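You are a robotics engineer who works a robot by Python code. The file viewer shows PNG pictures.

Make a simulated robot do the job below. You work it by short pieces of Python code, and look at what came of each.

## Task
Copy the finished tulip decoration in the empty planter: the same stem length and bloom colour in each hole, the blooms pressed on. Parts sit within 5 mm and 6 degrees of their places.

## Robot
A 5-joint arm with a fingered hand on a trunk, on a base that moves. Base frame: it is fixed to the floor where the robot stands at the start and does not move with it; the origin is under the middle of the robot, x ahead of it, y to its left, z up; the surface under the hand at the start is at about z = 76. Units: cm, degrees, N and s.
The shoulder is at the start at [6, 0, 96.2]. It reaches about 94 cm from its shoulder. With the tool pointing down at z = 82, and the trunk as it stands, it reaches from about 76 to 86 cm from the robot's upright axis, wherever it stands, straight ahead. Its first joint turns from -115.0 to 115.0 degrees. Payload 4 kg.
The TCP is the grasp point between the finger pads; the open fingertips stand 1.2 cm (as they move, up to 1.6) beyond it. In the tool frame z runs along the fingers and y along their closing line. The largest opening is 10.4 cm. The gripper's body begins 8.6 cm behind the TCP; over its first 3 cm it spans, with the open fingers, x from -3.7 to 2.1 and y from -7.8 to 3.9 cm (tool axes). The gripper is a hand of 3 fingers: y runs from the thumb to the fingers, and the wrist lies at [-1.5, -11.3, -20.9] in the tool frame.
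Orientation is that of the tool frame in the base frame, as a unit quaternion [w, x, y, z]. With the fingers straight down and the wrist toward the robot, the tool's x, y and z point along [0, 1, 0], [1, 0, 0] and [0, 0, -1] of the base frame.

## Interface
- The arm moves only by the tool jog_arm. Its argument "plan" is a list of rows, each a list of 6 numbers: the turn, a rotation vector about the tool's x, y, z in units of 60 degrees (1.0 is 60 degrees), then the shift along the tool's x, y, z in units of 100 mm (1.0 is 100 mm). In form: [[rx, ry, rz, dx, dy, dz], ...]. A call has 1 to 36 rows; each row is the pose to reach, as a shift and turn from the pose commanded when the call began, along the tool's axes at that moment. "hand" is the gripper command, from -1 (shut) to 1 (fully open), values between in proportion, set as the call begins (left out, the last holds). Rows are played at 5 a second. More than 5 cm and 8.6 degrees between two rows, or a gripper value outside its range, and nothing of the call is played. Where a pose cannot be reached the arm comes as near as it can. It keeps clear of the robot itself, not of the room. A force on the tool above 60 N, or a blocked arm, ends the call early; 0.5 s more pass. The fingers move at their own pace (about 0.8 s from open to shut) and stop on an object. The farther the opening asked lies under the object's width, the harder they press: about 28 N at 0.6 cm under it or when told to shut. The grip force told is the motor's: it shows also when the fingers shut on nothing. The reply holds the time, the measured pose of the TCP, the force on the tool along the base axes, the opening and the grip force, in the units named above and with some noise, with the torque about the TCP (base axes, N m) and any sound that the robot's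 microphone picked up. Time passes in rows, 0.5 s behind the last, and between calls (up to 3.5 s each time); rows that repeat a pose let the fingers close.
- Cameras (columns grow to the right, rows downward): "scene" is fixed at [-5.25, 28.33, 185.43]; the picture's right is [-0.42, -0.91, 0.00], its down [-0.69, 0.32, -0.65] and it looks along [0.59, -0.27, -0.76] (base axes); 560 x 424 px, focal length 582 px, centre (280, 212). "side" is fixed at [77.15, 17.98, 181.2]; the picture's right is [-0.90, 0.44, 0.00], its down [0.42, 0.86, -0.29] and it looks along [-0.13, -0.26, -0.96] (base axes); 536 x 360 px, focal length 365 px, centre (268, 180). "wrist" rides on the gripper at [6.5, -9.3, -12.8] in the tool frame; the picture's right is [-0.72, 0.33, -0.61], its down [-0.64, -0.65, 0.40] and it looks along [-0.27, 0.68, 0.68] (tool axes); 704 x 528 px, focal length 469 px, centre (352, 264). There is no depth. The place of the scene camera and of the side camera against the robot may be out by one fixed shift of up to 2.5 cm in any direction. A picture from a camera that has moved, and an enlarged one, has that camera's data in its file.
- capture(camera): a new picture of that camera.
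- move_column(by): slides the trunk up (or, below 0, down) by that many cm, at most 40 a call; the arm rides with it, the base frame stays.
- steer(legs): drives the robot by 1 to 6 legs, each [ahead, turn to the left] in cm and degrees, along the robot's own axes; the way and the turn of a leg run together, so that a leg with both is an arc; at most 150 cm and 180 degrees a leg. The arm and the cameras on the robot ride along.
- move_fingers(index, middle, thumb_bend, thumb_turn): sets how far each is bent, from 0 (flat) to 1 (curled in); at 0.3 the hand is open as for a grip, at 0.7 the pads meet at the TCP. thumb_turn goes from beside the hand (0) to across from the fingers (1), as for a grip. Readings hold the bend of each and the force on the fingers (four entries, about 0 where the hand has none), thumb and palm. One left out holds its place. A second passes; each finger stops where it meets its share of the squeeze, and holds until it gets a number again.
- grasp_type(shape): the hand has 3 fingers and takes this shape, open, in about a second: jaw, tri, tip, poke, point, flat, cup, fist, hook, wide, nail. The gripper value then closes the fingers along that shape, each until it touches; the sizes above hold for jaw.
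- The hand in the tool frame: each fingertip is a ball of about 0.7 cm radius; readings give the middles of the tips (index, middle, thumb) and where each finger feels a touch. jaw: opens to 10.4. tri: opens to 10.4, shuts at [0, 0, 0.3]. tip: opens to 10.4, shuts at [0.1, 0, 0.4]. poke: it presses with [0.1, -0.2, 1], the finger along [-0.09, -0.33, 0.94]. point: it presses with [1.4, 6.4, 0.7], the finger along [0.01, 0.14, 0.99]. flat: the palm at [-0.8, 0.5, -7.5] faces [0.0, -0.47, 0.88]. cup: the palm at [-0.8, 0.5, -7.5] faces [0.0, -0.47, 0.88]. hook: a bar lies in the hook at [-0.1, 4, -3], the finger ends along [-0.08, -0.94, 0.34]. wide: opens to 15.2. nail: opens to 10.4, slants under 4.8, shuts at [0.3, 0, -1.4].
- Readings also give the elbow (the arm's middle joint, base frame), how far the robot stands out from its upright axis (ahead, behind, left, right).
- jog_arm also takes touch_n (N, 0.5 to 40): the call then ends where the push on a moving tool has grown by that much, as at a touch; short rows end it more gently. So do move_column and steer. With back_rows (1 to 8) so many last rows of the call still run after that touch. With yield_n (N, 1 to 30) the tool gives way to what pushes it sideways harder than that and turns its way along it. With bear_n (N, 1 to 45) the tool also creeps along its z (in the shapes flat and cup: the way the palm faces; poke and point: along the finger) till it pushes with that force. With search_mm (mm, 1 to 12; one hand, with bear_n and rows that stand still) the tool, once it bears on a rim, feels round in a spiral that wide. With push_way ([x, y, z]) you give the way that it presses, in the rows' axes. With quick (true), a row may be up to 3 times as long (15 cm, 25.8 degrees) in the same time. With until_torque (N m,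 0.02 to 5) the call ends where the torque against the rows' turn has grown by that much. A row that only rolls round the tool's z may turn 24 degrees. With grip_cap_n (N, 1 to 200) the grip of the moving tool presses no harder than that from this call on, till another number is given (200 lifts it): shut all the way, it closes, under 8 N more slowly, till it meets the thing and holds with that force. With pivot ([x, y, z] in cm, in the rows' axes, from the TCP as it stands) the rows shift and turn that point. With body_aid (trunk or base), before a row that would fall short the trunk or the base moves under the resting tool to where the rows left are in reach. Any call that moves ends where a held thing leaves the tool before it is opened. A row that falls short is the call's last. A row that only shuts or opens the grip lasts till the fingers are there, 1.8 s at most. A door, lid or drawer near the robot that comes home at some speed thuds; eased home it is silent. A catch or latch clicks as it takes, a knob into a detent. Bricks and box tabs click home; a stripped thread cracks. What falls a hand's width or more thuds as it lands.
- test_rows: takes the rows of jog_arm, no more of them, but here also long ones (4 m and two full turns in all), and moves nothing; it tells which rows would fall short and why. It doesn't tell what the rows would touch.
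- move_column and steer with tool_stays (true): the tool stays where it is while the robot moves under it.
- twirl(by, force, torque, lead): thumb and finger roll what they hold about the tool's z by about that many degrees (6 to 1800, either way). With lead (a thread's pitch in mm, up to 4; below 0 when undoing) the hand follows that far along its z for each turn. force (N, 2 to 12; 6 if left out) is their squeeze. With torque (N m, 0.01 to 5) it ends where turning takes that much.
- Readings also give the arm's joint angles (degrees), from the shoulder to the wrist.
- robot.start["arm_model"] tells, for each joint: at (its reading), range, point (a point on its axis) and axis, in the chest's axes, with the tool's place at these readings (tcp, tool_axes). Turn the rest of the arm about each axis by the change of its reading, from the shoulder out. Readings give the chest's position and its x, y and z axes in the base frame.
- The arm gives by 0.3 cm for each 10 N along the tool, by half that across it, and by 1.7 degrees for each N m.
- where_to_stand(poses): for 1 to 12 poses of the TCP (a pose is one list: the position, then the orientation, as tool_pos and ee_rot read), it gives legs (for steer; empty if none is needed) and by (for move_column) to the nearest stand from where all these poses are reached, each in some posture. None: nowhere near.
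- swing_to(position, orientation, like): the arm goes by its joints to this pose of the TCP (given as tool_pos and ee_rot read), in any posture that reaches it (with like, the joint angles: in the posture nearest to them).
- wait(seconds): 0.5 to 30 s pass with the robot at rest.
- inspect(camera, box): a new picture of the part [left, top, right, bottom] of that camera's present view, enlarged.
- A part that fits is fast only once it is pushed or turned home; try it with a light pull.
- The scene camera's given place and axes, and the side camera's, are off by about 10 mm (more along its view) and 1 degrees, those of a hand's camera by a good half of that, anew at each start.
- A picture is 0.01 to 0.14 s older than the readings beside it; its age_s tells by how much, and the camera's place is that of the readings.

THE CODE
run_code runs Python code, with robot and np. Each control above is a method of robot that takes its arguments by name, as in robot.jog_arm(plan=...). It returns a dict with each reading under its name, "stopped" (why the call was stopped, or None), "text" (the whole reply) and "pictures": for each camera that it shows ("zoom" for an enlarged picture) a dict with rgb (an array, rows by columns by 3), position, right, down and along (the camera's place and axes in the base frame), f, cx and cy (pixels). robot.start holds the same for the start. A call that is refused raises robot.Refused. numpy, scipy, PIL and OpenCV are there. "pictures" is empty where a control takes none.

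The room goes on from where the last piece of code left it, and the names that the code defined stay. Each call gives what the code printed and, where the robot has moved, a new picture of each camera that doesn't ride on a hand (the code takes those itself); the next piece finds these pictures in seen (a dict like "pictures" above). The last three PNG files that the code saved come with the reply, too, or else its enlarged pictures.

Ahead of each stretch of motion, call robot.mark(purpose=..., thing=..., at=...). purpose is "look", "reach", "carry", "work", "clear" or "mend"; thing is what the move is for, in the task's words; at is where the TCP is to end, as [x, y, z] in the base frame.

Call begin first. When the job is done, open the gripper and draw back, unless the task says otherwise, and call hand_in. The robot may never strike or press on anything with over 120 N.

Request:
begin()

```text
The code runs in /workdir/runs/start0.
clock: 0.0
tool_pos: [56.45, 1.8, 102.05]
ee_rot: [-0.002, 0.706, 0.708, 0.0]
ft_force: [0.6, -0.1, -0.5]
moment: [0.01, 0.01, -0.01]
grip_width: 10.37
grip_force: 0.0
shape: jaw
bend: [0.3, 0.3, 0.3, 0.97]
finger forces: [0.1, 0.0, 0.0, 0.1, 0.1, 0.1]
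fingertips: [[0.56, 5.87, 0.26], [-1.07, 5.87, 0.45], [-0.04, -5.89, 0.24]]
joint angles: [-0.4, 0.7, 0.0, 107.0, 0.0, 35.3, 0.3]
elbow: [10.46, -0.16, 130.11]
trunk travel left (down, up): [-47.5, 51.5]
robot x, y, heading: [-0.03, -0.16, -0.2]
stands out: [64.0, 28.6, 32.6, 32.6]
chest position: [0.05, -0.12, 96.18]
chest axes: [[1.0, 0.0, 0.0], [0.0, 1.0, -0.0001], [0.0, 0.0001, 1.0]]
at 0 s; pictures: scene, side
```

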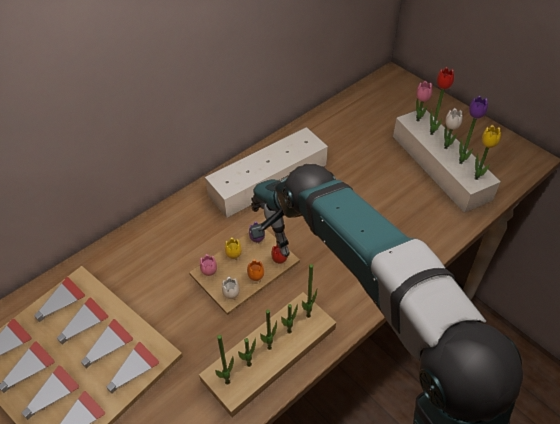

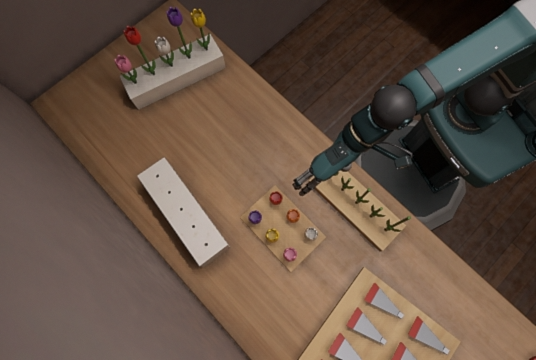

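```python
from PIL import Image
import json
print({k:v for k,v in robot.start.items() if k not in ('pictures','text')})
for k,p in robot.start['pictures'].items():
    print(k,{a:b for a,b in p.items() if a!='rgb'})
Z={}
def insp(name,cam,box):
    r=robot.inspect(camera=cam,box=box)
    p=r['pictures']['zoom']; Z[name]=p
    Image.fromarray(p['rgb']).save(name+'.png')
    print(name,p['rgb'].shape,{a:b for a,b in p.items() if a!='rgb'})
    return p
insp('s_model','scene',[380,55,520,215])
insp('s_stems','scene',[190,255,350,420])
insp('s_blooms','scene',[180,210,310,320])
```

```text
{'stopped': None, 'clock': 0.0, 'tool_pos': [56.45, 1.8, 102.05], 'ee_rot': [-0.002, 0.706, 0.708, 0.0], 'ft_force': [0.6, -0.1, -0.5], 'moment': [0.01, 0.01, -0.01], 'grip_width': 10.37, 'grip_force': 0.0, 'shape': 'jaw', 'bend': [0.3, 0.3, 0.3, 0.97], 'finger forces': [0.1, 0.0, 0.0, 0.1, 0.1, 0.1], 'fingertips': [[0.56, 5.87, 0.26], [-1.07, 5.87, 0.45], [-0.04, -5.89, 0.24]], 'joint angles': [-0.4, 0.7, 0.0, 107.0, 0.0, 35.3, 0.3], 'elbow': [10.46, -0.16, 130.11], 'trunk travel left (down, up)': [-47.5, 51.5], 'robot x, y, heading': [-0.03, -0.16, -0.2], 'stands out': [64.0, 28.6, 32.6, 32.6], 'chest position': [0.05, -0.12, 96.18], 'chest axes': [[1.0, 0.0, 0.0], [0.0, 1.0, -0.0001], [0.0, 0.0001, 1.0]], 'arm_model': {'at': [-0.38, 0.68, 0.0, 107.03, 0.0, 35.29, 0.31], 'range': [[-112.0, 112.0], [-18.0, 155.0], [0.0, 0.0], [2.0, 147.0], [0.0, 0.0], [-115.0, 115.0], [-172.0, 172.0]], 'point': [[6.0, -0.01, -9.99], [6.0, -0.01, 0.01], [6.12, -0.01, 10.19], [10.14, 0.02, 33.9], [22.08, 0.1, 34.0], [45.05, 0.25, 26.67], [49.27, 0.28, 21.08]], 'axis': [[0.0, 0.0001, -1.0], [-0.0066, 1.0, 0.0001], [0.0, 0.0, 0.0], [-0.0066, 1.0, 0.0001], [0.0, 0.0, 0.0], [-0.0066, 1.0, 0.0001], [0.6018, 0.0041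, -0.7986]], 'slides': [False, False, False, False, False, False, False], 'tcp': [56.4, 1.85, 5.75], 'tool_axes': [[-0.0023, 1.0, 0.0034], [1.0, 0.0023, 0.0], [0.0, 0.0034, -1.0]]}}
scene {'position': array([ -5.25,  28.33, 185.43]), 'right': array([-0.4192, -0.9079,  0.    ]), 'down': array([-0.6912,  0.3192, -0.6483]), 'along': array([ 0.5886, -0.2718, -0.7614]), 'f': 582.5, 'cx': 280.0, 'cy': 212.0, 'age_s': 0.026}
wrist {'position': array([ 47.08,   8.27, 114.79]), 'right': array([ 0.3278, -0.7194,  0.6124]), 'down': array([-0.6519, -0.6414, -0.4044]), 'along': array([ 0.6838, -0.2666, -0.6792]), 'f': 469.4, 'cx': 352.0, 'cy': 264.0, 'age_s': 0.041}
side {'position': array([ 77.15,  17.98, 181.2 ]), 'right': array([-0.8964,  0.4432,  0.    ]), 'down': array([ 0.4244,  0.8585, -0.2877]), 'along': array([-0.1275, -0.2579, -0.9577]), 'f': 365.2, 'cx': 268.0, 'cy': 180.0, 'age_s': 0.044}
s_model (424, 560, 3) {'position': array([ -5.25,  28.33, 185.43]), 'right': array([-0.4192, -0.9079,  0.    ]), 'down': array([-0.6912,  0.3192, -0.6483]), 'along': array([ 0.5886, -0.2718, -0.7614]), 'f': 1543.5, 'cx': -170.5, 'cy': 416.0, 'age_s': 0.026}
s_stems (424, 560, 3) {'position': array([ -5.25,  28.33, 185.43]), 'right': array([-0.4192, -0.9079,  0.    ]), 'down': array([-0.6912,  0.3192, -0.6483]), 'along': array([ 0.5886, -0.2718, -0.7614]), 'f': 1496.8, 'cx': 305.7, 'cy': -110.5, 'age_s': 0.026}
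s_blooms (424, 560, 3) {'position': array([ -5.25,  28.33, 185.43]), 'right': array([-0.4192, -0.9079,  0.    ]), 'down': array([-0.6912,  0.3192, -0.6483]), 'along': array([ 0.5886, -0.2718, -0.7614]), 'f': 2245.1, 'cx': 414.9, 'cy': 7.7, 'age_s': 0.026}
at 0 s; pictures: s_model.png, s_stems.png, s_blooms.png
```

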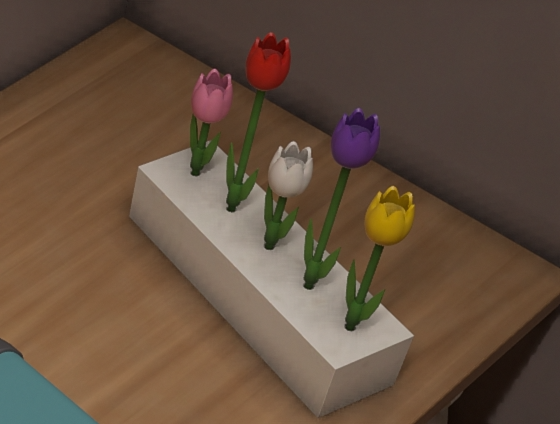

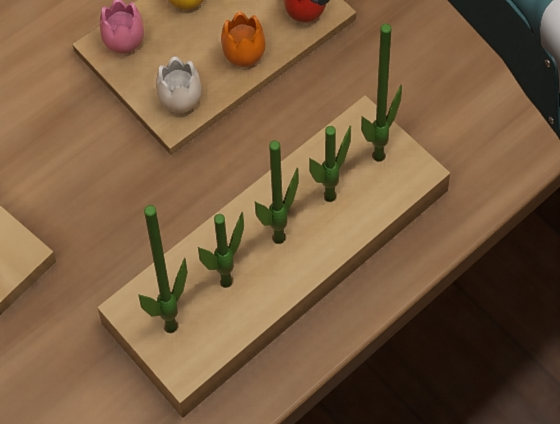

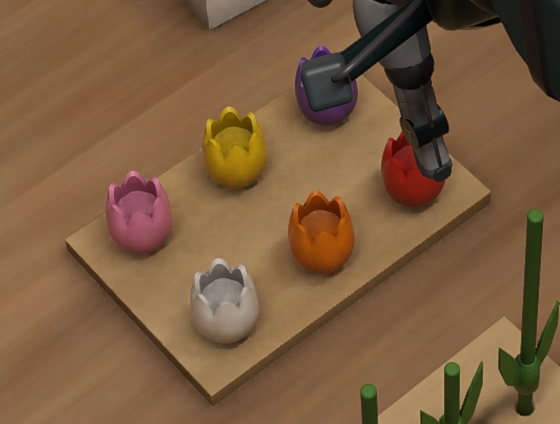

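```python
insp('d_model','side',[100,0,240,115])
insp('d_planter','side',[120,150,250,275])
r=robot.capture(camera='wrist'); Z['w0']=r['pictures']['wrist']; Image.fromarray(Z['w0']['rgb']).save('w0.png')
```

```text
d_model (360, 536, 3) {'position': array([ 77.15,  17.98, 181.2 ]), 'right': array([-0.8964,  0.4432,  0.    ]), 'down': array([ 0.4244,  0.8585, -0.2877]), 'along': array([-0.1275, -0.2579, -0.9577]), 'f': 1143.2, 'cx': 574.8, 'cy': 563.5, 'age_s': 0.044}
d_planter (360, 536, 3) {'position': array([ 77.15,  17.98, 181.2 ]), 'right': array([-0.8964,  0.4432,  0.    ]), 'down': array([ 0.4244,  0.8585, -0.2877]), 'along': array([-0.1275, -0.2579, -0.9577]), 'f': 1051.7, 'cx': 507.0, 'cy': 86.4, 'age_s': 0.044}
at 0 s; pictures: d_model.png, d_planter.png, w0.png
```

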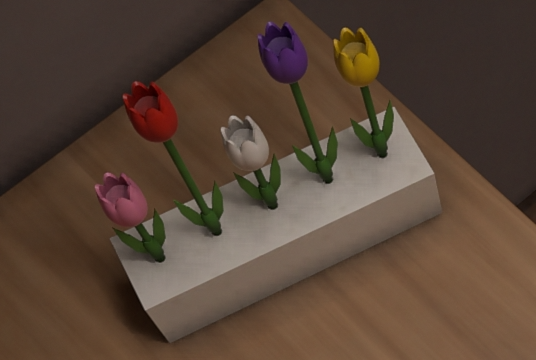

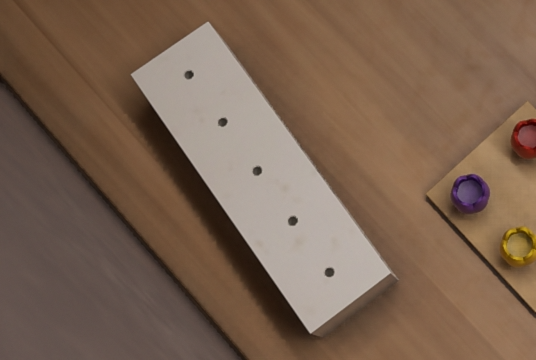

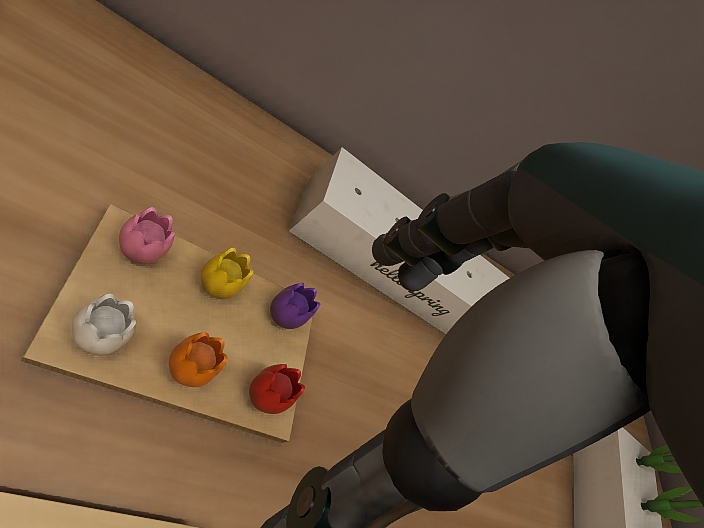

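```python
insp('d_stems','side',[305,160,420,260])
insp('d_blooms','side',[230,175,340,280])
insp('s_planter','scene',[195,115,340,225])
```

```text
d_stems (360, 536, 3) {'position': array([ 77.15,  17.98, 181.2 ]), 'right': array([-0.8964,  0.4432,  0.    ]), 'down': array([ 0.4244,  0.8585, -0.2877]), 'along': array([-0.1275, -0.2579, -0.9577]), 'f': 1314.6, 'cx': -72.2, 'cy': 72.0, 'age_s': 0.044}
d_blooms (360, 536, 3) {'position': array([ 77.15,  17.98, 181.2 ]), 'right': array([-0.8964,  0.4432,  0.    ]), 'down': array([ 0.4244,  0.8585, -0.2877]), 'along': array([-0.1275, -0.2579, -0.9577]), 'f': 1252.0, 'cx': 209.7, 'cy': 17.1, 'age_s': 0.044}
s_planter (424, 560, 3) {'position': array([ -5.25,  28.33, 185.43]), 'right': array([-0.4192, -0.9079,  0.    ]), 'down': array([-0.6912,  0.3192, -0.6483]), 'along': array([ 0.5886, -0.2718, -0.7614]), 'f': 2245.1, 'cx': 328.2, 'cy': 373.9, 'age_s': 0.026}
at 0 s; pictures: d_stems.png, d_blooms.png, s_planter.png
```

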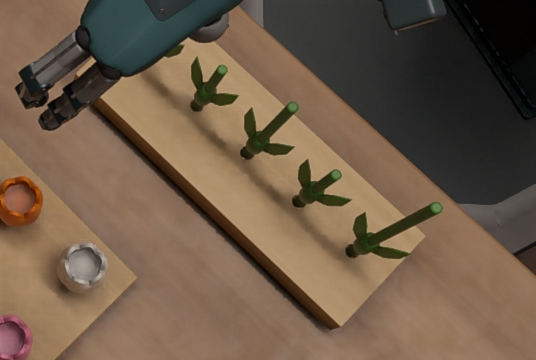

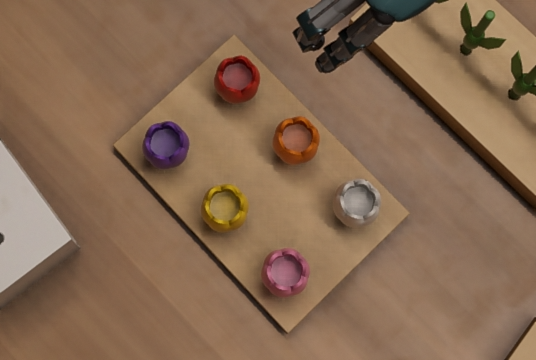

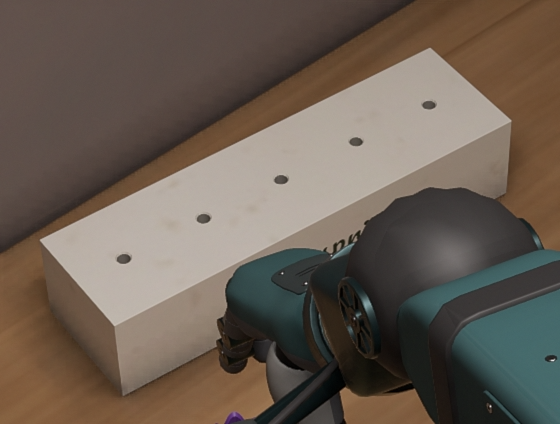

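```python
insp('s_model2','scene',[390,110,510,215])
insp('d_model2','side',[115,25,235,115])
insp('w_model','wrist',[560,410,704,528])
```

```text
s_model2 (424, 560, 3) {'position': array([ -5.25,  28.33, 185.43]), 'right': array([-0.4192, -0.9079,  0.    ]), 'down': array([-0.6912,  0.3192, -0.6483]), 'along': array([ 0.5886, -0.2718, -0.7614]), 'f': 2352.1, 'cx': -406.5, 'cy': 411.9, 'age_s': 0.026}
d_model2 (360, 536, 3) {'position': array([ 77.15,  17.98, 181.2 ]), 'right': array([-0.8964,  0.4432,  0.    ]), 'down': array([ 0.4244,  0.8585, -0.2877]), 'along': array([-0.1275, -0.2579, -0.9577]), 'f': 1460.7, 'cx': 640.0, 'cy': 620.0, 'age_s': 0.044}
w_model (528, 704, 3) {'position': array([ 47.08,   8.27, 114.79]), 'right': array([ 0.3278, -0.7194,  0.6124]), 'down': array([-0.6519, -0.6414, -0.4044]), 'along': array([ 0.6838, -0.2666, -0.6792]), 'f': 2100.3, 'cx': -871.1, 'cy': -653.3, 'age_s': 0.041}
at 0 s; pictures: s_model2.png, d_model2.png, w_model.png
```

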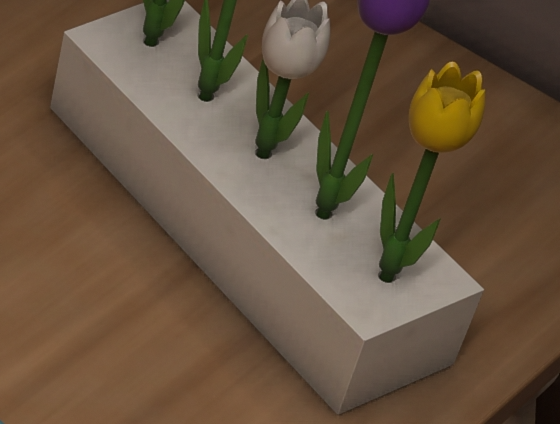

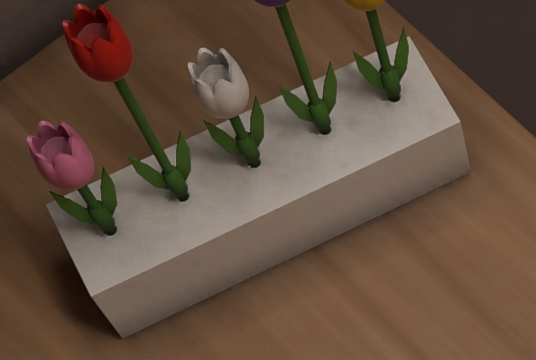

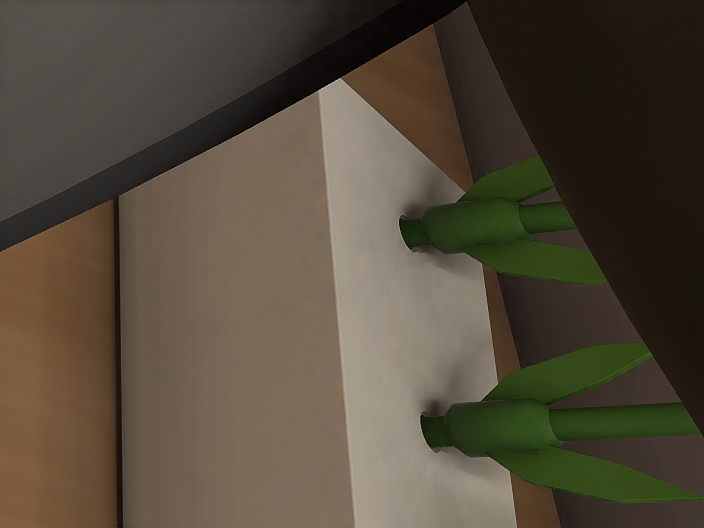

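```python
from scipy.spatial.transform import Rotation as Rot
from scipy.optimize import least_squares
import cv2
np.set_printoptions(precision=2,suppress=True,linewidth=150)
def ray(p,u,v):
    d=np.array(p['along'])+np.array(p['right'])*(u-p['cx'])/p['f']+np.array(p['down'])*(v-p['cy'])/p['f']
    return np.array(p['position'],float),d/np.linalg.norm(d)
def onz(p,u,v,z):
    o,d=ray(p,u,v); return o+d*(z-o[2])/d[2]
def proj(p,X):
    d=np.array(X,float)-p['position']; zz=d@p['along']
    return np.array([p['cx']+p['f']*(d@p['right'])/zz,p['cy']+p['f']*(d@p['down'])/zz])
def tri(obs):
    A=np.zeros((3,3));b=np.zeros(3);rs=[]
    for n,u,v in obs:
        o,d=ray(Z[n],u,v);M=np.eye(3)-np.outer(d,d);A+=M;b+=M@o;rs.append((o,M))
    X=np.linalg.solve(A,b)
    return X,[round(float(np.linalg.norm(M@(X-o))),2) for o,M in rs]
P={
'h1':[('s_planter',124,259),('d_planter',329.5,272)],
'h2':[('s_planter',204,218.5),('d_planter',293,220.5)],
'h3':[('s_planter',281,179.5),('d_planter',257,170.5)],
'h4':[('s_planter',356,141.5),('d_planter',222.5,122)],
'h5':[('s_planter',429,105),('d_planter',189,74.5)],
'pc_bl':[('s_planter',40,240),('d_planter',311,334)],
'pc_fl':[('s_planter',115,325),('d_planter',392,273)],
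'pc_fr':[('s_planter',511,121),('d_planter',208.5,22)],
'pc_br':[('s_planter',430,48),('d_planter',131,74)],
'm_c1':[('s_model2',64,32),('d_model2',93,294)],
'm_c2':[('s_model2',365,341),('d_model2',460,123)],
'm_c3':[('s_model2',484,290),('d_model2',410,37)],
'm_c1b':[('s_model2',51,107),('d_model2',123,337)],
'm_c2b':[('s_model2',339,414),('d_model2',470,172)],
'm_h1':[('s_model2',151,41),('d_model2',111,231)],
'm_h5':[('s_model2',387,276),('d_model2',394,97)],
'st1':[('s_stems',151,210),('d_stems',436,208)],
'st2':[('s_stems',220,217),('d_stems',336,174)],
'st3':[('s_stems',275,145),('d_stems',293,106)],
'st4':[('s_stems',330.5,130),('d_stems',222,69)],
'sh1':[('s_stems',171,327),('d_stems',352,252)],
'sh2':[('s_stems',226,282),('d_stems',298,202)],
'sh3':[('s_stems',279,238),('d_stems',246,153)],
'sh4':[('s_stems',330,196),('d_stems',196,106)],
't_bl':[('s_blooms',66,242),('d_blooms',288,332)],
't_fl':[('s_blooms',213,396),('d_blooms',409,213)],
't_fr':[('s_blooms',490,194),('d_blooms',235,35)],
}
for k,o in P.items(): print(k,*tri(o))
print('wrist check', onz(Z['w0'],358,191,83), onz(Z['w0'],342,148,83),onz(Z['w0'],324,202,83), onz(Z['w0'],24,357,77),onz(Z['w0'],111,205,77))
s=robot.start['pictures']['scene']
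print('table corner',onz(s,393,62,76),onz(s,557,168,76),onz(s,0,300,76),onz(s,262,422,76))
```

```text
h1 [86.58  0.21 84.42] [0.38, 0.38]
h2 [87.73 -5.63 84.4 ] [0.38, 0.38]
h3 [ 88.93 -11.49  84.32] [0.35, 0.35]
h4 [ 90.08 -17.33  84.3 ] [0.36, 0.36]
h5 [ 91.22 -23.19  84.25] [0.35, 0.35]
pc_bl [90.25  4.46 84.48] [0.47, 0.47]
pc_fl [81.48  2.81 84.71] [0.43, 0.43]
pc_fr [ 87.53 -27.35  84.32] [0.34, 0.34]
pc_br [ 96.24 -25.75  84.24] [0.36, 0.36]
m_c1 [ 89.44 -49.    84.43] [0.27, 0.27]
m_c2 [ 58.95 -50.29  84.43] [0.18, 0.18]
m_c3 [ 59.26 -59.09  84.54] [0.15, 0.15]
m_c1b [ 89.48 -49.1   77.73] [0.36, 0.36]
m_c2b [ 58.9  -50.3   77.94] [0.21, 0.21]
m_h1 [ 86.39 -53.66  84.27] [0.37, 0.37]
m_h5 [ 62.59 -54.6   84.53] [0.16, 0.16]
st1 [41.28 17.98 98.91] [0.19, 0.19]
st2 [42.88 12.87 91.22] [0.18, 0.18]
st3 [44.47  7.82 94.96] [0.1, 0.1]
st4 [46.11  2.73 90.97] [0.1, 0.1]
sh1 [41.21 17.99 81.38] [0.26, 0.26]
sh2 [42.85 12.89 81.2 ] [0.2, 0.2]
sh3 [44.48  7.79 81.18] [0.17, 0.17]
sh4 [46.09  2.73 81.18] [0.19, 0.19]
t_bl [69.48 16.19 78.97] [0.37, 0.37]
t_fl [56.38 12.26 79.24] [0.33, 0.33]
t_fr [62.28 -7.42 78.97] [0.24, 0.24]
wrist check [88.32 -0.93 83.  ] [92.05  3.29 83.  ] [83.1  1.6 83. ] [57.44 11.74 77.  ] [71.03 15.62 77.  ]
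table corner [120.9  -69.26  76.  ] [ 62.56 -83.44  76.  ] [82.07 55.43 76.  ] [33.5  14.18 76.  ]
at 0 s; pictures: none, as the robot has not moved
```

```python
insp('d_robot','side',[330,40,536,250])
insp('s_robot','scene',[330,200,560,424])
d=robot.start['pictures']['side']; Z['d0']=d; Z['s0']=robot.start['pictures']['scene']
for uv in [(213,38),(330,139),(410,215),(530,325)]: print('edge',onz(d,*uv,77.8))
for uv in [(33,102),(140,232),(248,358)]: print('back',onz(d,*uv,77.8))
for uv in [(33,102),(100,50),(165,2)]: print('right',onz(d,*uv,77.8))
am=robot.start['arm_model']
def fk(q,chest=np.array([0.05,-0.12,96.18]),head=0.0):
    R=np.eye(3);t=np.zeros(3);pts=[]
    for i in range(7):
        ax=np.array(am['axis'][i]);p=np.array(am['point'][i])
        pts.append(R@p+t)
        if np.linalg.norm(ax)<0.5: continue
        Ri=Rot.from_rotvec(ax/np.linalg.norm(ax)*np.radians(q[i]-am['at'][i])).as_matrix()
        t=t+R@(p-Ri@p);R=R@Ri
    H=Rot.from_euler('z',head,degrees=True).as_matrix()
    T=np.array(am['tool_axes']).T
    return chest+H@(R@np.array(am['tcp'])+t),H@R@T,[chest+H@x for x in pts]
print(fk(robot.start['joint angles']))
print(Rot.from_quat(np.roll(robot.start['ee_rot'],-1)).as_matrix().round(4))
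```

```text
d_robot (360, 536, 3) {'position': array([ 77.15,  17.98, 181.2 ]), 'right': array([-0.9 ,  0.44,  0.  ]), 'down': array([ 0.42,  0.86, -0.29]), 'along': array([-0.13, -0.26, -0.96]), 'f': 626.0, 'cx': 76.6, 'cy': 240.0, 'age_s': 0.044}
s_robot (424, 560, 3) {'position': array([ -5.25,  28.33, 185.43]), 'right': array([-0.42, -0.91,  0.  ]), 'down': array([-0.69,  0.32, -0.65]), 'along': array([ 0.59, -0.27, -0.76]), 'f': 1102.5, 'cx': 30.0, 'cy': 22.7, 'age_s': 0.026}
edge [ 57.89 -62.51  77.8 ]
edge [ 40.58 -13.2   77.8 ]
edge [31.46 17.63 77.8 ]
edge [19.07 56.65 77.8 ]
back [118.53 -65.83  77.8 ]
back [102.74 -12.15  77.8 ]
back [89.25 30.81 77.8 ]
right [118.53 -65.83  77.8 ]
right [ 93.32 -74.79  77.8 ]
right [ 66.84 -83.38  77.8 ]
(array([ 56.46,   1.75, 101.93]), array([[-0.,  1., -0.],
       [ 1.,  0.,  0.],
       [ 0.,  0., -1.]]), [array([ 6.05, -0.13, 86.19]), array([ 6.05, -0.13, 96.19]), array([  6.17,  -0.13, 106.37]), array([ 10.2 ,  -0.1 , 130.08]), array([ 22.14,  -0.01, 130.18]), array([ 45.11,   0.14, 122.85]), array([ 49.33,   0.18, 117.26])])
[[-0.  1. -0.]
 [ 1.  0.  0.]
 [ 0. -0. -1.]]
at 0 s; pictures: d_robot.png, s_robot.png
```

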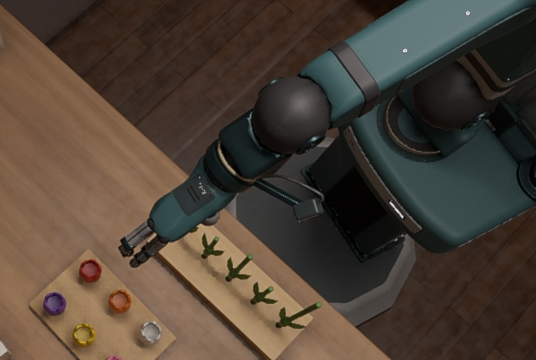

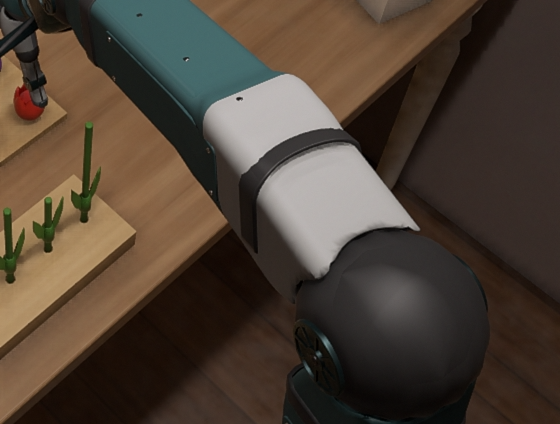

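```python
p=Z['d_robot']
for z in (80,84,88):
    print(z,[onz(p,*uv,z) for uv in [(342,128),(365,185),(415,240),(440,252),(536,215),(424,112)]])
for z in (15,25,35):
    print(z,[onz(p,*uv,z) for uv in [(415,252),(390,303),(345,318),(232,205)]])
def Rdown(az):
    a=np.radians(az); y=np.array([np.cos(a),np.sin(a),0]); z=np.array([0,0,-1.]); x=np.cross(y,z); return np.c_[x,y,z]
def quat(R):
    return np.roll(Rot.from_matrix(R).as_quat(),1).round(5).tolist()
def az_for(xy,sh):
    d=np.array(xy[:2])-np.array(sh[:2]); r=np.hypot(*d)
    return np.degrees(np.arctan2(d[1],d[0])-np.arcsin(1.5/r))
lim=np.array(am['range'])
def ik(pos,R,chest,head=0,q0=None):
    idx=[0,1,3,5,6]
    q0=np.array([0,10,0,90,0,40,0.]) if q0 is None else np.array(q0,float)
    def f(x):
        q=np.zeros(7);q[idx]=x
        p,Rq,_=fk(q,chest,head)
        return np.r_[p-pos,10*Rot.from_matrix(R.T@Rq).as_rotvec()]
    s=least_squares(f,q0[idx],bounds=(lim[idx,0],lim[idx,1]))
    q=np.zeros(7);q[idx]=s.x
    return q,np.linalg.norm(s.fun[:3]),np.degrees(np.linalg.norm(s.fun[3:])/10)
T={'st1':(43,17,92),'st1up':(43,17,104),'st4':(47.8,1.6,87),'st5':(49.4,-3.5,92),'red':(63,-3,79.5),'pink':(68,12,79.5),'h5lo':(92.9,-24.3,88),'h5hi':(92.9,-24.3,106),'h1':(88.3,-1,88)}
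for bx,by,hd,cz in [(12,-3,-14,110),(12,-3,-14,120),(13,-5,-20,115),(14,0,0,115)]:
    ch=np.array([bx,by,cz]); sh=ch[:2]+6*np.array([np.cos(np.radians(hd)),np.sin(np.radians(hd))])
    print('stand',bx,by,hd,cz)
    for k,v in T.items():
        a=az_for(v,sh); q,e,ea=ik(np.array(v),Rdown(a),ch,hd); print('  ',k,round(a,1),q,round(e,2),round(ea,2))
```

```text
80 [array([11.99, -6.99, 80.  ]), array([14.44,  3.96, 80.  ]), array([12.47, 16.04, 80.  ]), array([ 9.94, 19.64, 80.  ]), array([-8.66, 21.52, 80.  ]), array([-2.98, -3.13, 80.  ])]
84 [array([14.57, -6.  , 84.  ]), array([16.92,  4.52, 84.  ]), array([15.03, 16.12, 84.  ]), array([12.59, 19.58, 84.  ]), array([-5.27, 21.38, 84.  ]), array([ 0.19, -2.29, 84.  ])]
88 [array([17.14, -5.02, 88.  ]), array([19.4 ,  5.07, 88.  ]), array([17.59, 16.2 , 88.  ]), array([15.25, 19.51, 88.  ]), array([-1.87, 21.24, 88.  ]), array([ 3.35, -1.46, 88.  ])]
15 [array([-27.06,  17.66,  15.  ]), array([-12.73,  26.47,  15.  ]), array([ 0.38, 24.52, 15.  ]), array([ 11.18, -16.59,  15.  ])]
25 [array([-20.79,  17.68,  25.  ]), array([-7.32, 25.96, 25.  ]), array([ 5.  , 24.13, 25.  ]), array([ 15.15, -14.51,  25.  ])]
35 [array([-14.52,  17.7 ,  35.  ]), array([-1.91, 25.45, 35.  ]), array([ 9.62, 23.73, 35.  ]), array([ 19.12, -12.43,  35.  ])]
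stand 12 -3 -14 110
   st1 37.8 [-51.9    3.17   0.   147.     0.     3.34  -0.59] 0.78 10.52
   st1up 37.8 [-51.87 -18.     0.   144.29   0.    21.19  -0.21] 0.56 4.48
   st4 8.6 [-22.72  12.74   0.   147.     0.    -0.15  -0.89] 1.24 16.62
   st5 -1.0 [-13.1    2.28   0.   147.     0.     7.24  -0.75] 0.99 13.54
   red -0.1 [-13.94  37.64   0.   131.85   0.   -26.48  -0.01] 0.0 0.01
   pink 16.5 [-30.52  42.66   0.   117.24   0.   -16.89  -0.01] 0.0 0.0
   h5lo -15.9 [ 1.91 66.03  0.   48.72  0.   28.25 -0.  ] 0.0 0.01
   h5hi -15.9 [ 1.91 57.73  0.   35.13  0.   50.14 -0.  ] 0.0 0.01
   h1 1.6 [-15.59  52.01   0.    76.26   0.    14.73  -0.  ] 0.0 0.01
stand 12 -3 -14 120
   st1 37.8 [-51.9   25.43   0.   147.     0.   -19.49  -0.52] 0.85 9.95
   st1up 37.8 [-51.89  -1.03   0.   147.     0.     6.67  -0.54] 0.71 9.66
   st4 8.6 [-22.69  36.73   0.   147.     0.   -29.05  -0.58] 1.12 11.7
   st5 -1.0 [-13.1   24.63   0.   147.     0.   -15.36  -0.69] 1.09 13.29
   red -0.1 [-13.94  55.99   0.   124.22   0.   -37.21  -0.01] 0.0 0.01
   pink 16.5 [-30.52  58.62   0.   110.23   0.   -25.85  -0.01] 0.0 0.0
   h5lo -15.9 [ 1.91 77.22  0.   43.58  0.   22.2  -0.  ] 0.0 0.01
   h5hi -15.9 [ 1.91 60.11  0.   46.83  0.   36.06 -0.  ] 0.0 0.01
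   h1 1.6 [-15.59  63.23   0.    73.02   0.     6.75  -0.01] 0.0 0.01
stand 13 -5 -20 115
   st1 42.1 [-62.18  14.68   0.   147.     0.    -9.86  -0.48] 0.69 8.83
   st1up 42.1 [-62.14 -10.24   0.   147.     0.    10.32  -0.24] 0.3 4.08
   st4 13.7 [-33.81  24.12   0.   147.     0.   -12.28  -0.83] 1.26 15.86
   st5 3.8 [-23.92  12.9    0.   147.     0.    -1.11  -0.85] 1.18 15.82
   red 3.3 [-23.29  46.67   0.   129.78   0.   -33.45  -0.01] 0.0 0.0
   pink 19.5 [-39.48  50.63   0.   114.1    0.   -21.73  -0.01] 0.0 0.0
   h5lo -14.2 [-5.8  67.59  0.   54.31  0.   21.1  -0.  ] 0.0 0.01
   h5hi -14.2 [-5.8  53.79  0.   50.48  0.   38.74 -0.  ] 0.0 0.01
   h1 3.7 [-23.74  56.37   0.    77.28   0.     9.36  -0.  ] 0.0 0.01
stand 14 0 0 115
   st1 33.5 [-33.61  12.08   0.   147.     0.     4.63  -1.11] 1.53 20.74
   st1up 33.5 [-33.56 -14.53   0.   147.     0.    24.97  -0.82] 1.09 14.47
   st4 0.2 [ -0.37  23.37   0.   147.     0.    -6.    -1.11] 1.64 21.41
   st5 -9.7 [  9.56  12.37   0.   147.     0.     2.26  -1.  ] 1.38 18.67
   red -6.0 [  5.99  46.25   0.   132.3    0.   -35.56  -0.01] 0.0 0.01
   pink 12.3 [-12.3   48.7    0.   120.79   0.   -26.48  -0.01] 0.0 0.01
   h5lo -19.6 [19.55 68.99  0.   51.48  0.   22.53 -0.  ] 0.0 0.01
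   h5hi -19.6 [19.55 55.46  0.   47.39  0.   40.15 -0.  ] 0.0 0.01
   h1 -2.1 [ 2.1  54.07  0.   82.06  0.    6.87 -0.  ] 0.0 0.01
at 0 s; pictures: none, as the robot has not moved
```

```python
insp('s_st12','scene',[200,328,293,398])
insp('s_st45','scene',[250,258,343,352])
insp('w_blooms','wrist',[60,190,330,430])
```

```text
s_st12 (424, 560, 3) {'position': array([ -5.25,  28.33, 185.43]), 'right': array([-0.42, -0.91,  0.  ]), 'down': array([-0.69,  0.32, -0.65]), 'along': array([ 0.59, -0.27, -0.76]), 'f': 3507.3, 'cx': 481.7, 'cy': -697.2, 'age_s': 0.026}
s_st45 (424, 560, 3) {'position': array([ -5.25,  28.33, 185.43]), 'right': array([-0.42, -0.91,  0.  ]), 'down': array([-0.69,  0.32, -0.65]), 'along': array([ 0.59, -0.27, -0.76]), 'f': 2627.3, 'cx': 205.6, 'cy': -207.5, 'age_s': 0.026}
w_blooms (528, 704, 3) {'position': array([ 47.08,   8.27, 114.79]), 'right': array([ 0.33, -0.72,  0.61]), 'down': array([-0.65, -0.64, -0.4 ]), 'along': array([ 0.68, -0.27, -0.68]), 'f': 1032.7, 'cx': 697.4, 'cy': 162.8, 'age_s': 0.041}
at 0 s; pictures: s_st12.png, s_st45.png, w_blooms.png
```

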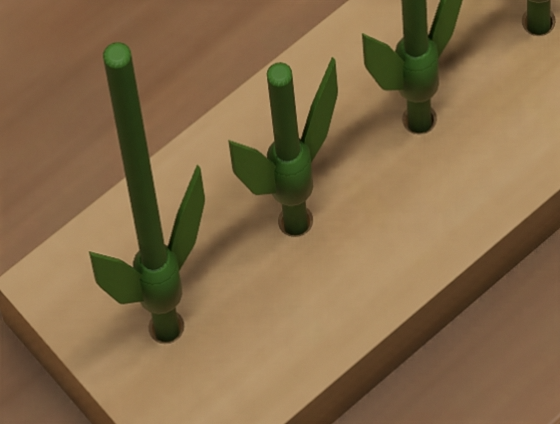

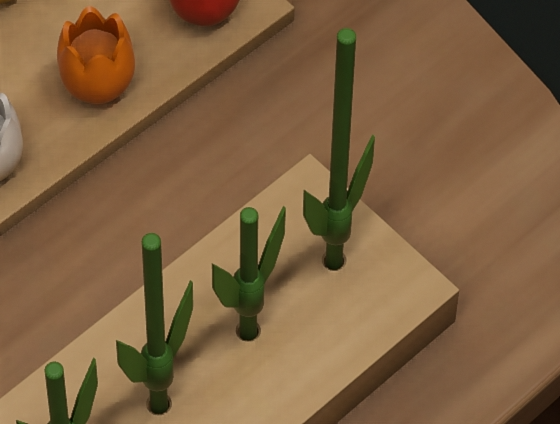

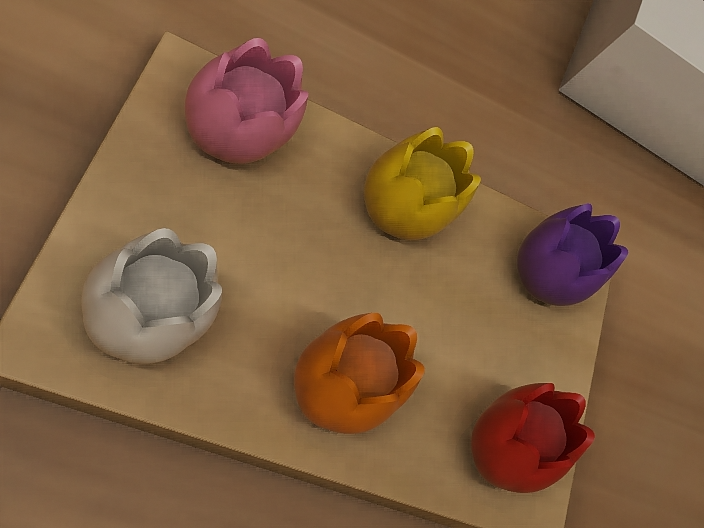

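```python
insp('w_planter','wrist',[280,135,520,345])
insp('w_tray','wrist',[10,190,340,450])
insp('d_st','side',[325,172,415,242])
```

```text
w_planter (528, 704, 3) {'position': array([ 47.08,   8.27, 114.79]), 'right': array([ 0.33, -0.72,  0.61]), 'down': array([-0.65, -0.64, -0.4 ]), 'along': array([ 0.68, -0.27, -0.68]), 'f': 1180.2, 'cx': 231.3, 'cy': 324.3, 'age_s': 0.041}
w_tray (528, 704, 3) {'position': array([ 47.08,   8.27, 114.79]), 'right': array([ 0.33, -0.72,  0.61]), 'down': array([-0.65, -0.64, -0.4 ]), 'along': array([ 0.68, -0.27, -0.68]), 'f': 953.2, 'cx': 711.4, 'cy': 150.3, 'age_s': 0.041}
d_st (360, 536, 3) {'position': array([ 77.15,  17.98, 181.2 ]), 'right': array([-0.9 ,  0.44,  0.  ]), 'down': array([ 0.42,  0.86, -0.29]), 'along': array([-0.13, -0.26, -0.96]), 'f': 1878.1, 'cx': -256.6, 'cy': 41.1, 'age_s': 0.044}
at 0 s; pictures: w_planter.png, w_tray.png, d_st.png
```

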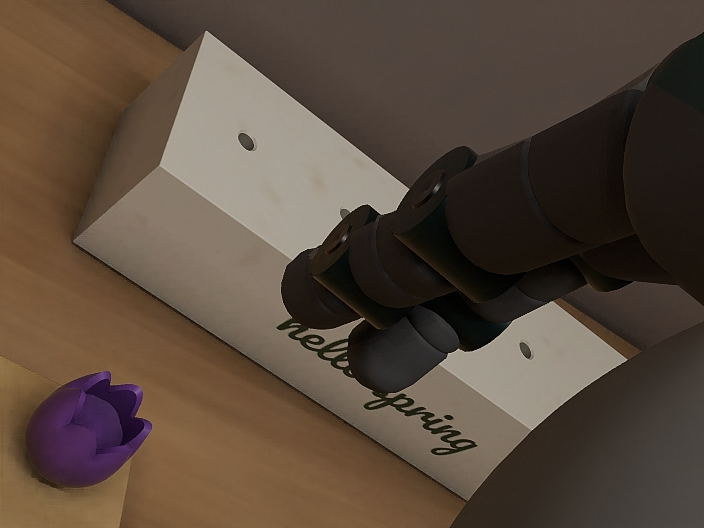

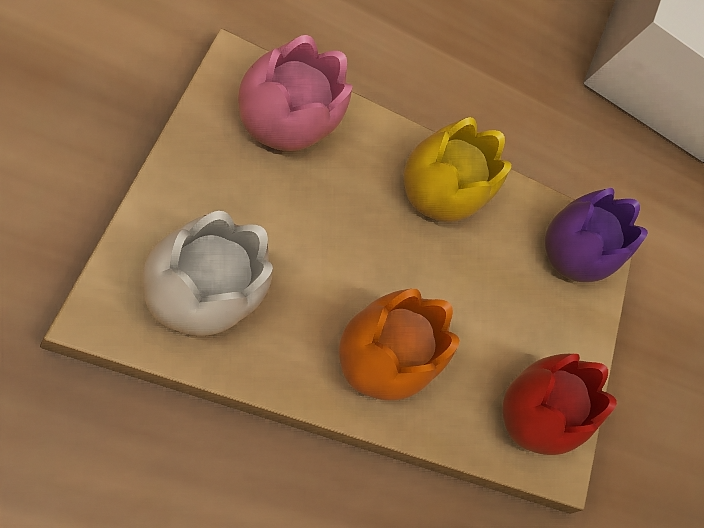

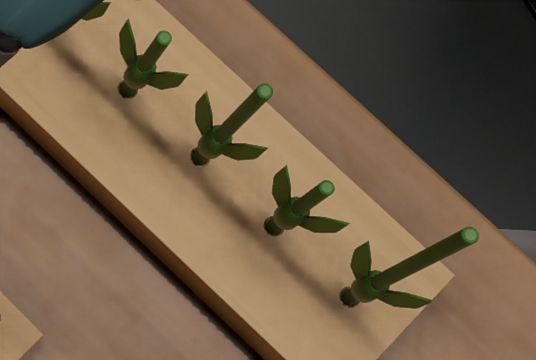

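```python
def camof(n): return {'s':'scene','d':'side','w':'wrist'}[n[0]]
P['h1']+= [('w_planter',247,142)]
P['h4']+= [('w_planter',527,350)]
P['pc_bl']+=[('w_planter',206,30.5)]
P['pc_fl']+=[('w_planter',161,165)]
P['pc_flb']=[('w_planter',73,241),('s_planter',123,396),('d_planter',398,279)]
P['t_bl']+=[('w_tray',221,29)]
P['t_fl']+=[('w_tray',46,339)]
P['t_fr']+=[('w_tray',585,507)]
P['m_c1']+=[('w_model',319,93)]
P['m_h1']+=[('w_model',411,233)]
P['m_h2']=[('w_model',432,432),('s_model2',206,96),('d_model2',183,196)]
P['st1']=[('s_st12',117.5,54),('d_st',470,235)]
P['st2']=[('s_st12',279.5,73),('s_st45',54.5,370),('d_st',326.5,187.5)]
P['st3']=[('s_st45',151.5,241),('d_st',265,91)]
P['st4']=[('s_st45',249,215),('d_st',164,38)]
P['sh1']=[('s_st12',166.5,327),('d_st',349,297)]
P['sh2']=[('s_st12',295.5,220),('d_st',273.5,226)]
P['sh3']=[('s_st12',419.5,118),('s_st45',159.5,403),('d_st',200,156)]
P['sh4']=[('s_st45',248,330),('d_st',127.5,89)]
P['l1a']=[('s_st12',90,252),('d_st',432,301)]
P['l1b']=[('s_st12',199,165),('d_st',369,241)]
P['l2a']=[('s_st12',229.5,141),('d_st',349,224)]
P['l2b']=[('s_st12',334,58),('d_st',287,165)]
P['r_fl']=[('s_stems',182,403),('d_st',455,274)]
SAMEZ=[['h1','h2','h3','h4','h5','pc_bl','pc_fl','pc_fr','pc_br','m_c1','m_c2','m_c3','m_h1','m_h2','m_h5'],['t_bl','t_fl','t_fr'],['sh1','sh2','sh3','sh4','r_fl'],['m_c1b','m_c2b','pc_flb']]
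SAMEXY=[('pc_fl','pc_flb'),('m_c1','m_c1b'),('m_c2','m_c2b')]
FIX={}   # name -> (xyz, sigma xyz)
FIX['pc_flb']=(np.array([83,2,76.]),np.array([50,50,0.4]))
CAL={c:np.zeros(6) for c in ('scene','side','wrist')}
def corr(n,cal=None):
    cal=cal or CAL
    p=Z[n] if isinstance(n,str) else n[1]; c=cal[camof(n if isinstance(n,str) else n[0])]
    M=np.c_[p['right'],p['down'],p['along']]
    M2=M@Rot.from_rotvec(np.radians(c[:3])).as_matrix()
    return dict(position=np.array(p['position'])+M@c[3:],right=M2[:,0],down=M2[:,1],along=M2[:,2],f=p['f'],cx=p['cx'],cy=p['cy'])
F0={'scene':582.5,'side':365.2,'wrist':469.4}
X={}
def bundle(verbose=True):
    names=list(P); x0=np.r_[CAL['scene'],CAL['side'],CAL['wrist'],np.zeros(3),np.concatenate([X[k] if k in X else tri(P[k])[0] for k in names])]
    pics=sorted({o[0] for k in names for o in P[k]})
    def f(x,rep=False):
        cal={'scene':x[:6],'side':x[6:12],'wrist':x[12:18]}; sh=x[18:21]
        Y=dict(zip(names,x[21:].reshape(-1,3))); C={n:corr(n,cal) for n in pics}; r=[]
        for k in names:
            for n,u,v in P[k]:
                zf=Z[n]['f']/F0[camof(n)]
                sg=max(0.8,0.25*zf) if camof(n)!='wrist' else 1.2*zf
                e=(proj(C[n],Y[k])-[u,v])/sg; r+=list(e)
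                if rep and np.linalg.norm(e)>2.5: print('  big',k,n,e*sg)
        for c,n in (('scene','s0'),('side','d0')):
            M=np.c_[Z[n]['right'],Z[n]['down'],Z[n]['along']]
            r+=list(cal[c][:3]/0.7)+list((cal[c][3:]-M.T@sh)/[0.7,0.7,1.2])
        r+=list(sh/1.3)+list(cal['wrist'][:3]/0.4)+list(cal['wrist'][3:]/0.4)
        for g in SAMEZ:
            zs=np.array([Y[k][2] for k in g]); r+=list((zs-zs.mean())/0.03)
        for a,b in SAMEXY: r+=list((Y[a]-Y[b])[:2]/0.05)
        for k,(v,s) in FIX.items(): r+=list((Y[k]-v)/s)
        return np.array(r)
    s=least_squares(f,x0,loss='soft_l1',f_scale=2.0); x=s.x
    CAL.update(scene=x[:6],side=x[6:12],wrist=x[12:18]); X.update(zip(names,x[21:].reshape(-1,3)))
    r=f(x,True); print('rms',np.sqrt(np.mean(r**2)),CAL,x[18:21])
    cov=np.linalg.inv(s.jac.T@s.jac); sd=np.sqrt(np.diag(cov))[21:].reshape(-1,3)
    if verbose:
        for k,e in zip(names,sd): print(k,X[k],e)
bundle()
```

```text
big m_c1 w_model [  0.13 -30.05]
rms 0.5320664387762423 {'scene': array([-0.34, -0.25,  0.46,  0.62, -0.58, -1.15]), 'side': array([-0.13, -0.07,  0.73, -0.97, -0.27,  0.23]), 'wrist': array([ 0.23, -0.29,  0.03, -0.27,  0.12,  0.2 ])} [ 0.32 -0.57  0.31]
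h1 [87.77 -0.49 83.04] [0.63 0.49 0.36]
h2 [88.86 -6.43 83.04] [0.64 0.51 0.36]
h3 [ 89.98 -12.35  83.04] [0.66 0.54 0.36]
h4 [ 91.07 -18.27  83.04] [0.67 0.57 0.36]
h5 [ 92.14 -24.2   83.04] [0.69 0.61 0.36]
pc_bl [91.58  3.79 83.05] [0.66 0.49 0.36]
pc_fl [82.73  2.12 83.05] [0.59 0.47 0.36]
pc_fr [ 88.37 -28.41  83.04] [0.67 0.63 0.36]
pc_br [ 97.18 -26.82  83.04] [0.73 0.64 0.36]
m_c1 [ 90.08 -50.4   83.05] [0.73 0.81 0.36]
m_c2 [ 59.13 -51.47  83.04] [0.57 0.79 0.36]
m_c3 [ 59.39 -60.4   83.05] [0.6  0.87 0.36]
m_c1b [ 90.1  -50.4   76.34] [0.73 0.81 0.39]
m_c2b [ 59.13 -51.48  76.34] [0.57 0.79 0.39]
m_h1 [ 86.89 -54.96  83.05] [0.72 0.85 0.36]
m_h5 [ 62.82 -55.88  83.05] [0.59 0.83 0.36]
st1 [41.93 17.85 97.41] [0.44 0.43 0.36]
st2 [43.5  12.68 89.35] [0.44 0.43 0.37]
st3 [45.11  7.49 93.35] [0.44 0.43 0.36]
st4 [46.7   2.31 89.29] [0.44 0.43 0.36]
sh1 [41.85 17.89 79.32] [0.45 0.43 0.4 ]
sh2 [43.46 12.7  79.32] [0.44 0.43 0.4 ]
sh3 [45.05  7.5  79.32] [0.44 0.43 0.4 ]
sh4 [46.65  2.34 79.32] [0.45 0.44 0.4 ]
t_bl [70.63 15.92 77.21] [0.52 0.45 0.4 ]
t_fl [57.28 11.96 77.22] [0.46 0.43 0.4 ]
t_fr [63.09 -8.1  77.22] [0.49 0.48 0.4 ]
pc_flb [82.73  2.11 76.33] [0.59 0.47 0.39]
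m_h2 [ 80.87 -55.21  83.04] [0.68 0.84 0.36]
l1a [41.29 19.88 87.73] [0.45 0.44 0.38]
l1b [42.48 15.88 87.82] [0.44 0.43 0.38]
l2a [42.87 14.71 87.71] [0.44 0.43 0.38]
l2b [44.06 10.69 87.77] [0.44 0.43 0.37]
r_fl [36.07 19.38 79.32] [0.46 0.44 0.4 ]
at 0 s; pictures: none, as the robot has not moved
```

```python
P['m_c1']=[o for o in P['m_c1'] if o[0]!='w_model']
bundle(False)
r=robot.capture(camera='wrist'); print({k:v for k,v in r.items() if k not in('pictures',)})
r=robot.capture(camera='wrist'); print({k:v for k,v in r.items() if k not in('pictures',)})
cd=corr('d0'); cs=corr('s0')
for nm,l in (('front',[(213,38),(330,139),(410,215),(530,325)]),('back',[(33,102),(140,232),(248,358)]),('right',[(33,102),(100,50),(165,2)])):
    print(nm,[onz(cd,*uv,76.3) for uv in l])
print('scene',[onz(cs,*uv,76.3) for uv in [(393,62),(557,168),(0,300),(262,422)]])
X['sh5']=onz(corr('s_st45'),333.5,260,79.32); print('sh5',X['sh5'])
# model stem lengths: height of bloom centre over each hole
mh=[X['m_h1']+(X['m_h5']-X['m_h1'])*i/4 for i in range(5)]
for nm,h,a,b in zip(['pink','red','white','purple','yellow'],mh,[(212,101),(268,66),(290,174),(355,143),(389,220)],[(123,204),(152,116),(247,147),(284,57),(358,61)]):
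    out=[]
    for n,uv in (('s_model',a),('d_model',b)):
        zs=np.arange(85,110,0.1); e=[np.linalg.norm(proj(corr(n),[h[0],h[1],z])-uv) for z in zs]; out+=[round(zs[np.argmin(e)]-83.04,1),round(min(e),1)]
    print(nm,h,out)
def drive(legs,p=(0,0,0)):
    x,y,h=p;h=np.radians(h);out=[]
    for L,t in legs:
        t=np.radians(t)
        for i in range(20):
            h+=t/40;x+=L/20*np.cos(h);y+=L/20*np.sin(h);h+=t/40;out.append((x,y,np.degrees(h)))
    return np.array(out)
for legs in ([[0,-80],[24,40]],[[2,-85],[22,45]],[[3,-90],[21.5,52]]):
    o=drive(legs); x,y,h=o[-1]; sh=np.array([x+6*np.cos(np.radians(h)),y+6*np.sin(np.radians(h))])
    print(legs,o[-1],sh,[round(float(np.linalg.norm(X[k][:2]-sh)),1) for k in ('sh1','sh4','sh5','h1','h5')])
```

```text
rms 0.36532360276635206 {'scene': array([-0.33, -0.28,  0.43,  0.69, -0.57, -1.12]), 'side': array([-0.14, -0.08,  0.69, -0.96, -0.29,  0.24]), 'wrist': array([ 0.21, -0.3 ,  0.08, -0.27,  0.12,  0.2 ])} [ 0.29 -0.61  0.29]
{'stopped': None, 'text': 'taken', 'taken': ''}
{'stopped': None, 'text': 'taken', 'taken': ''}
front [array([ 58.03, -63.98,  76.3 ]), array([ 41.09, -13.86,  76.3 ]), array([32.24, 17.42, 76.3 ]), array([20.19, 56.96, 76.3 ])]
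back [array([119.48, -68.29,  76.3 ]), array([104.03, -13.6 ,  76.3 ]), array([90.82, 30.13, 76.3 ])]
right [array([119.48, -68.29,  76.3 ]), array([ 93.77, -76.98,  76.3 ]), array([ 66.84, -85.24,  76.3 ])]
scene [array([119.61, -68.71,  76.3 ]), array([ 61.35, -82.65,  76.3 ]), array([82.25, 56.1 , 76.3 ]), array([32.99, 14.62, 76.3 ])]
sh5 [48.24 -2.82 79.32]
pink [ 86.93 -54.93  83.04] [np.float64(9.1), np.float64(0.8), np.float64(9.2), np.float64(1.9)]
red [ 80.91 -55.17  83.04] [np.float64(17.3), np.float64(0.5), np.float64(17.4), np.float64(2.3)]
white [ 74.9  -55.4   83.04] [np.float64(9.2), np.float64(0.3), np.float64(9.2), np.float64(0.2)]
purple [ 68.88 -55.63  83.04] [np.float64(17.3), np.float64(0.3), np.float64(17.3), np.float64(1.0)]
yellow [ 62.87 -55.87  83.04] [np.float64(13.3), np.float64(0.2), np.float64(13.3), np.float64(0.6)]
[[0, -80], [24, 40]] [ 11.76 -20.37 -40.  ] [ 16.35 -24.22] [49.2, 40.3, 38.4, 75.3, 75.8]
[[2, -85], [22, 45]] [ 11.24 -20.25 -40.  ] [ 15.84 -24.11] [49.4, 40.6, 38.8, 75.7, 76.3]
[[3, -90], [21.5, 52]] [ 11.02 -20.58 -38.  ] [ 15.74 -24.27] [49.6, 40.8, 38.9, 75.9, 76.4]
at 0 s; pictures: none, as the robot has not moved
```

```python
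WC=dict(p=np.array([6.5,-9.3,-12.8]),r=np.array([-0.72,0.33,-0.61]),d=np.array([-0.64,-0.65,0.40]),a=np.array([-0.27,0.68,0.68]))
R0=Rot.from_quat(np.roll(robot.start['ee_rot'],-1)).as_matrix(); w=robot.start['pictures']['wrist']
WC=dict(p=R0.T@(w['position']-robot.start['tool_pos']),r=R0.T@w['right'],d=R0.T@w['down'],a=R0.T@w['along']); print(WC)
def wcam(p,R): return dict(position=p+R@WC['p'],right=R@WC['r'],down=R@WC['d'],along=R@WC['a'],f=469.4,cx=352,cy=264)
legs=[[0,-74],[23.5,30]]; o=drive(legs); print(o[-1])
ch=np.array([o[-1,0],o[-1,1],111.]); hd=o[-1,2]
a=X['m_c3'].copy(); dirx=(X['m_c1']-X['m_c2']); L=np.linalg.norm(dirx); dirx/=L; nrm=np.array([dirx[1],-dirx[0],0])
txt=[a+dirx*(L/2+s)-[0,0,3.4] for s in (-8,0,8)]
def free(uv): u,v=uv; return 15<u<690 and 15<v<515 and (u<350 and v<470 or v<130)
q0=np.array(robot.start['joint angles']); best=[]
rng=np.random.default_rng(0)
for i in range(15000):
    q=np.array([rng.uniform(0,35),rng.uniform(-10,50),0,rng.uniform(40,120),0,rng.uniform(0,100),rng.uniform(-120,120)])
    p,R,pts=fk(q,ch,hd); c=wcam(p,R)
    v=c['position']-txt[1]; g=np.degrees(np.arcsin(v@nrm/np.linalg.norm(v)))
    if g<10: continue
    if not all((t-c['position'])@c['along']>0 and free(proj(c,t)) for t in txt): continue
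    tips=[p+R@np.array(t) for t in ([0,7.4,1],[0,-6.8,1],[0,0,1.5])]+[c['position']]
    wall=min((t[:2]-[66.84,-85.24])@np.array([-0.292,0.956]) for t in tips)
    if wall<8 or min(t[2] for t in tips)<109: continue
    best.append((np.abs((q-q0)*[1,1,1,1,1,0.7,0.35]).max()+0.2*np.abs(q-q0).sum(),q,g,wall,p,c['position'],proj(c,txt[1])))
best.sort(key=lambda b:b[0])
for b in best[:8]: print(*b)
```

```text
{'p': array([  6.53,  -9.39, -12.7 ]), 'r': array([-0.72,  0.32, -0.62]), 'd': array([-0.64, -0.65,  0.4 ]), 'a': array([-0.27,  0.68,  0.68])}
[ 11.97 -19.91 -44.  ]
88.12380700199908 [  3.64  29.99   0.    64.73   0.    70.75 118.54] 13.18369785241481 13.071453750406997 [ 61.61 -70.26 117.3 ] [ 60.24 -73.58 134.  ] [292.97 425.69]
102.83443185895771 [  2.72  34.68   0.    53.2    0.    79.86 110.03] 12.604402792758405 12.621106537991325 [ 63.05 -69.66 119.38] [ 63.1  -73.18 136.1 ] [265.09 411.14]
at 0 s; pictures: none, as the robot has not moved
```

```python
txt=[a+dirx*(L/2+s)-[0,0,3.4] for s in (-5,0,5)]
def ev(x):
    q=np.array([x[0],x[1],0,x[2],0,x[3],x[4]])
    p,R,pts=fk(q,ch,hd); c=wcam(p,R)
    v=c['position']-txt[1]; g=np.degrees(np.arcsin(v@nrm/np.linalg.norm(v)))
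    tips=[p+R@np.array(t) for t in ([0,7.4,1],[0,-6.8,1],[0,0,1.5])]+[c['position']]
    wall=min((t[:2]-[66.84,-85.24])@np.array([-0.292,0.956]) for t in tips)
    return q,p,c,g,wall,min(t[2] for t in tips),np.array([proj(c,t) for t in txt])
def cost(x):
    q,p,c,g,wall,zm,uv=ev(x); h=lambda s:np.maximum(s,0)
    return np.r_[(q-q0)[[0,1,3,5,6]]*[1.3,1,1,0.6,0.35],30*h(9-g),30*h(9-wall),30*h(109-zm),h(20-uv[:,0]),h(uv[:,0]-340),h(20-uv[:,1]),h(uv[:,1]-470)]
for x0 in ([5,30,65,70,110],[10,30,65,70,0],[15,20,80,70,-60],[15,20,80,70,50]):
    s=least_squares(cost,x0); q,p,c,g,wall,zm,uv=ev(s.x); print(round(s.cost),q,p,c['position'],round(g,1),round(wall,1),round(zm,1),uv.ravel())
```

```text
878 [11.47 19.23  0.   87.17  0.   53.83 71.98] [ 52.34 -69.75 113.35] [ 54.2  -69.14 130.33] 8.9 14.4 109.0 [130.28 467.1   75.28 470.1   18.8  473.19]
3866 [12.46 43.09  0.   46.16  0.   86.7  -0.71] [ 50.34 -72.83 113.7 ] [ 55.2  -68.34 129.45] 8.3 11.3 108.8 [ 40.5  124.11  20.14  68.89  -0.8   12.07]
3849 [  4.08  41.29   0.    50.78   0.    68.04 -92.32] [ 58.71 -76.72 113.9 ] [ 50.92 -68.23 126.52] 8.1 8.8 108.9 [271.95   7.89 318.99  12.21 361.41  16.11]
878 [11.47 19.23  0.   87.17  0.   53.83 71.98] [ 52.34 -69.75 113.35] [ 54.2  -69.14 130.33] 8.9 14.4 109.0 [130.28 467.1   75.28 470.1   18.8  473.19]
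at 0 s; pictures: none, as the robot has not moved
```

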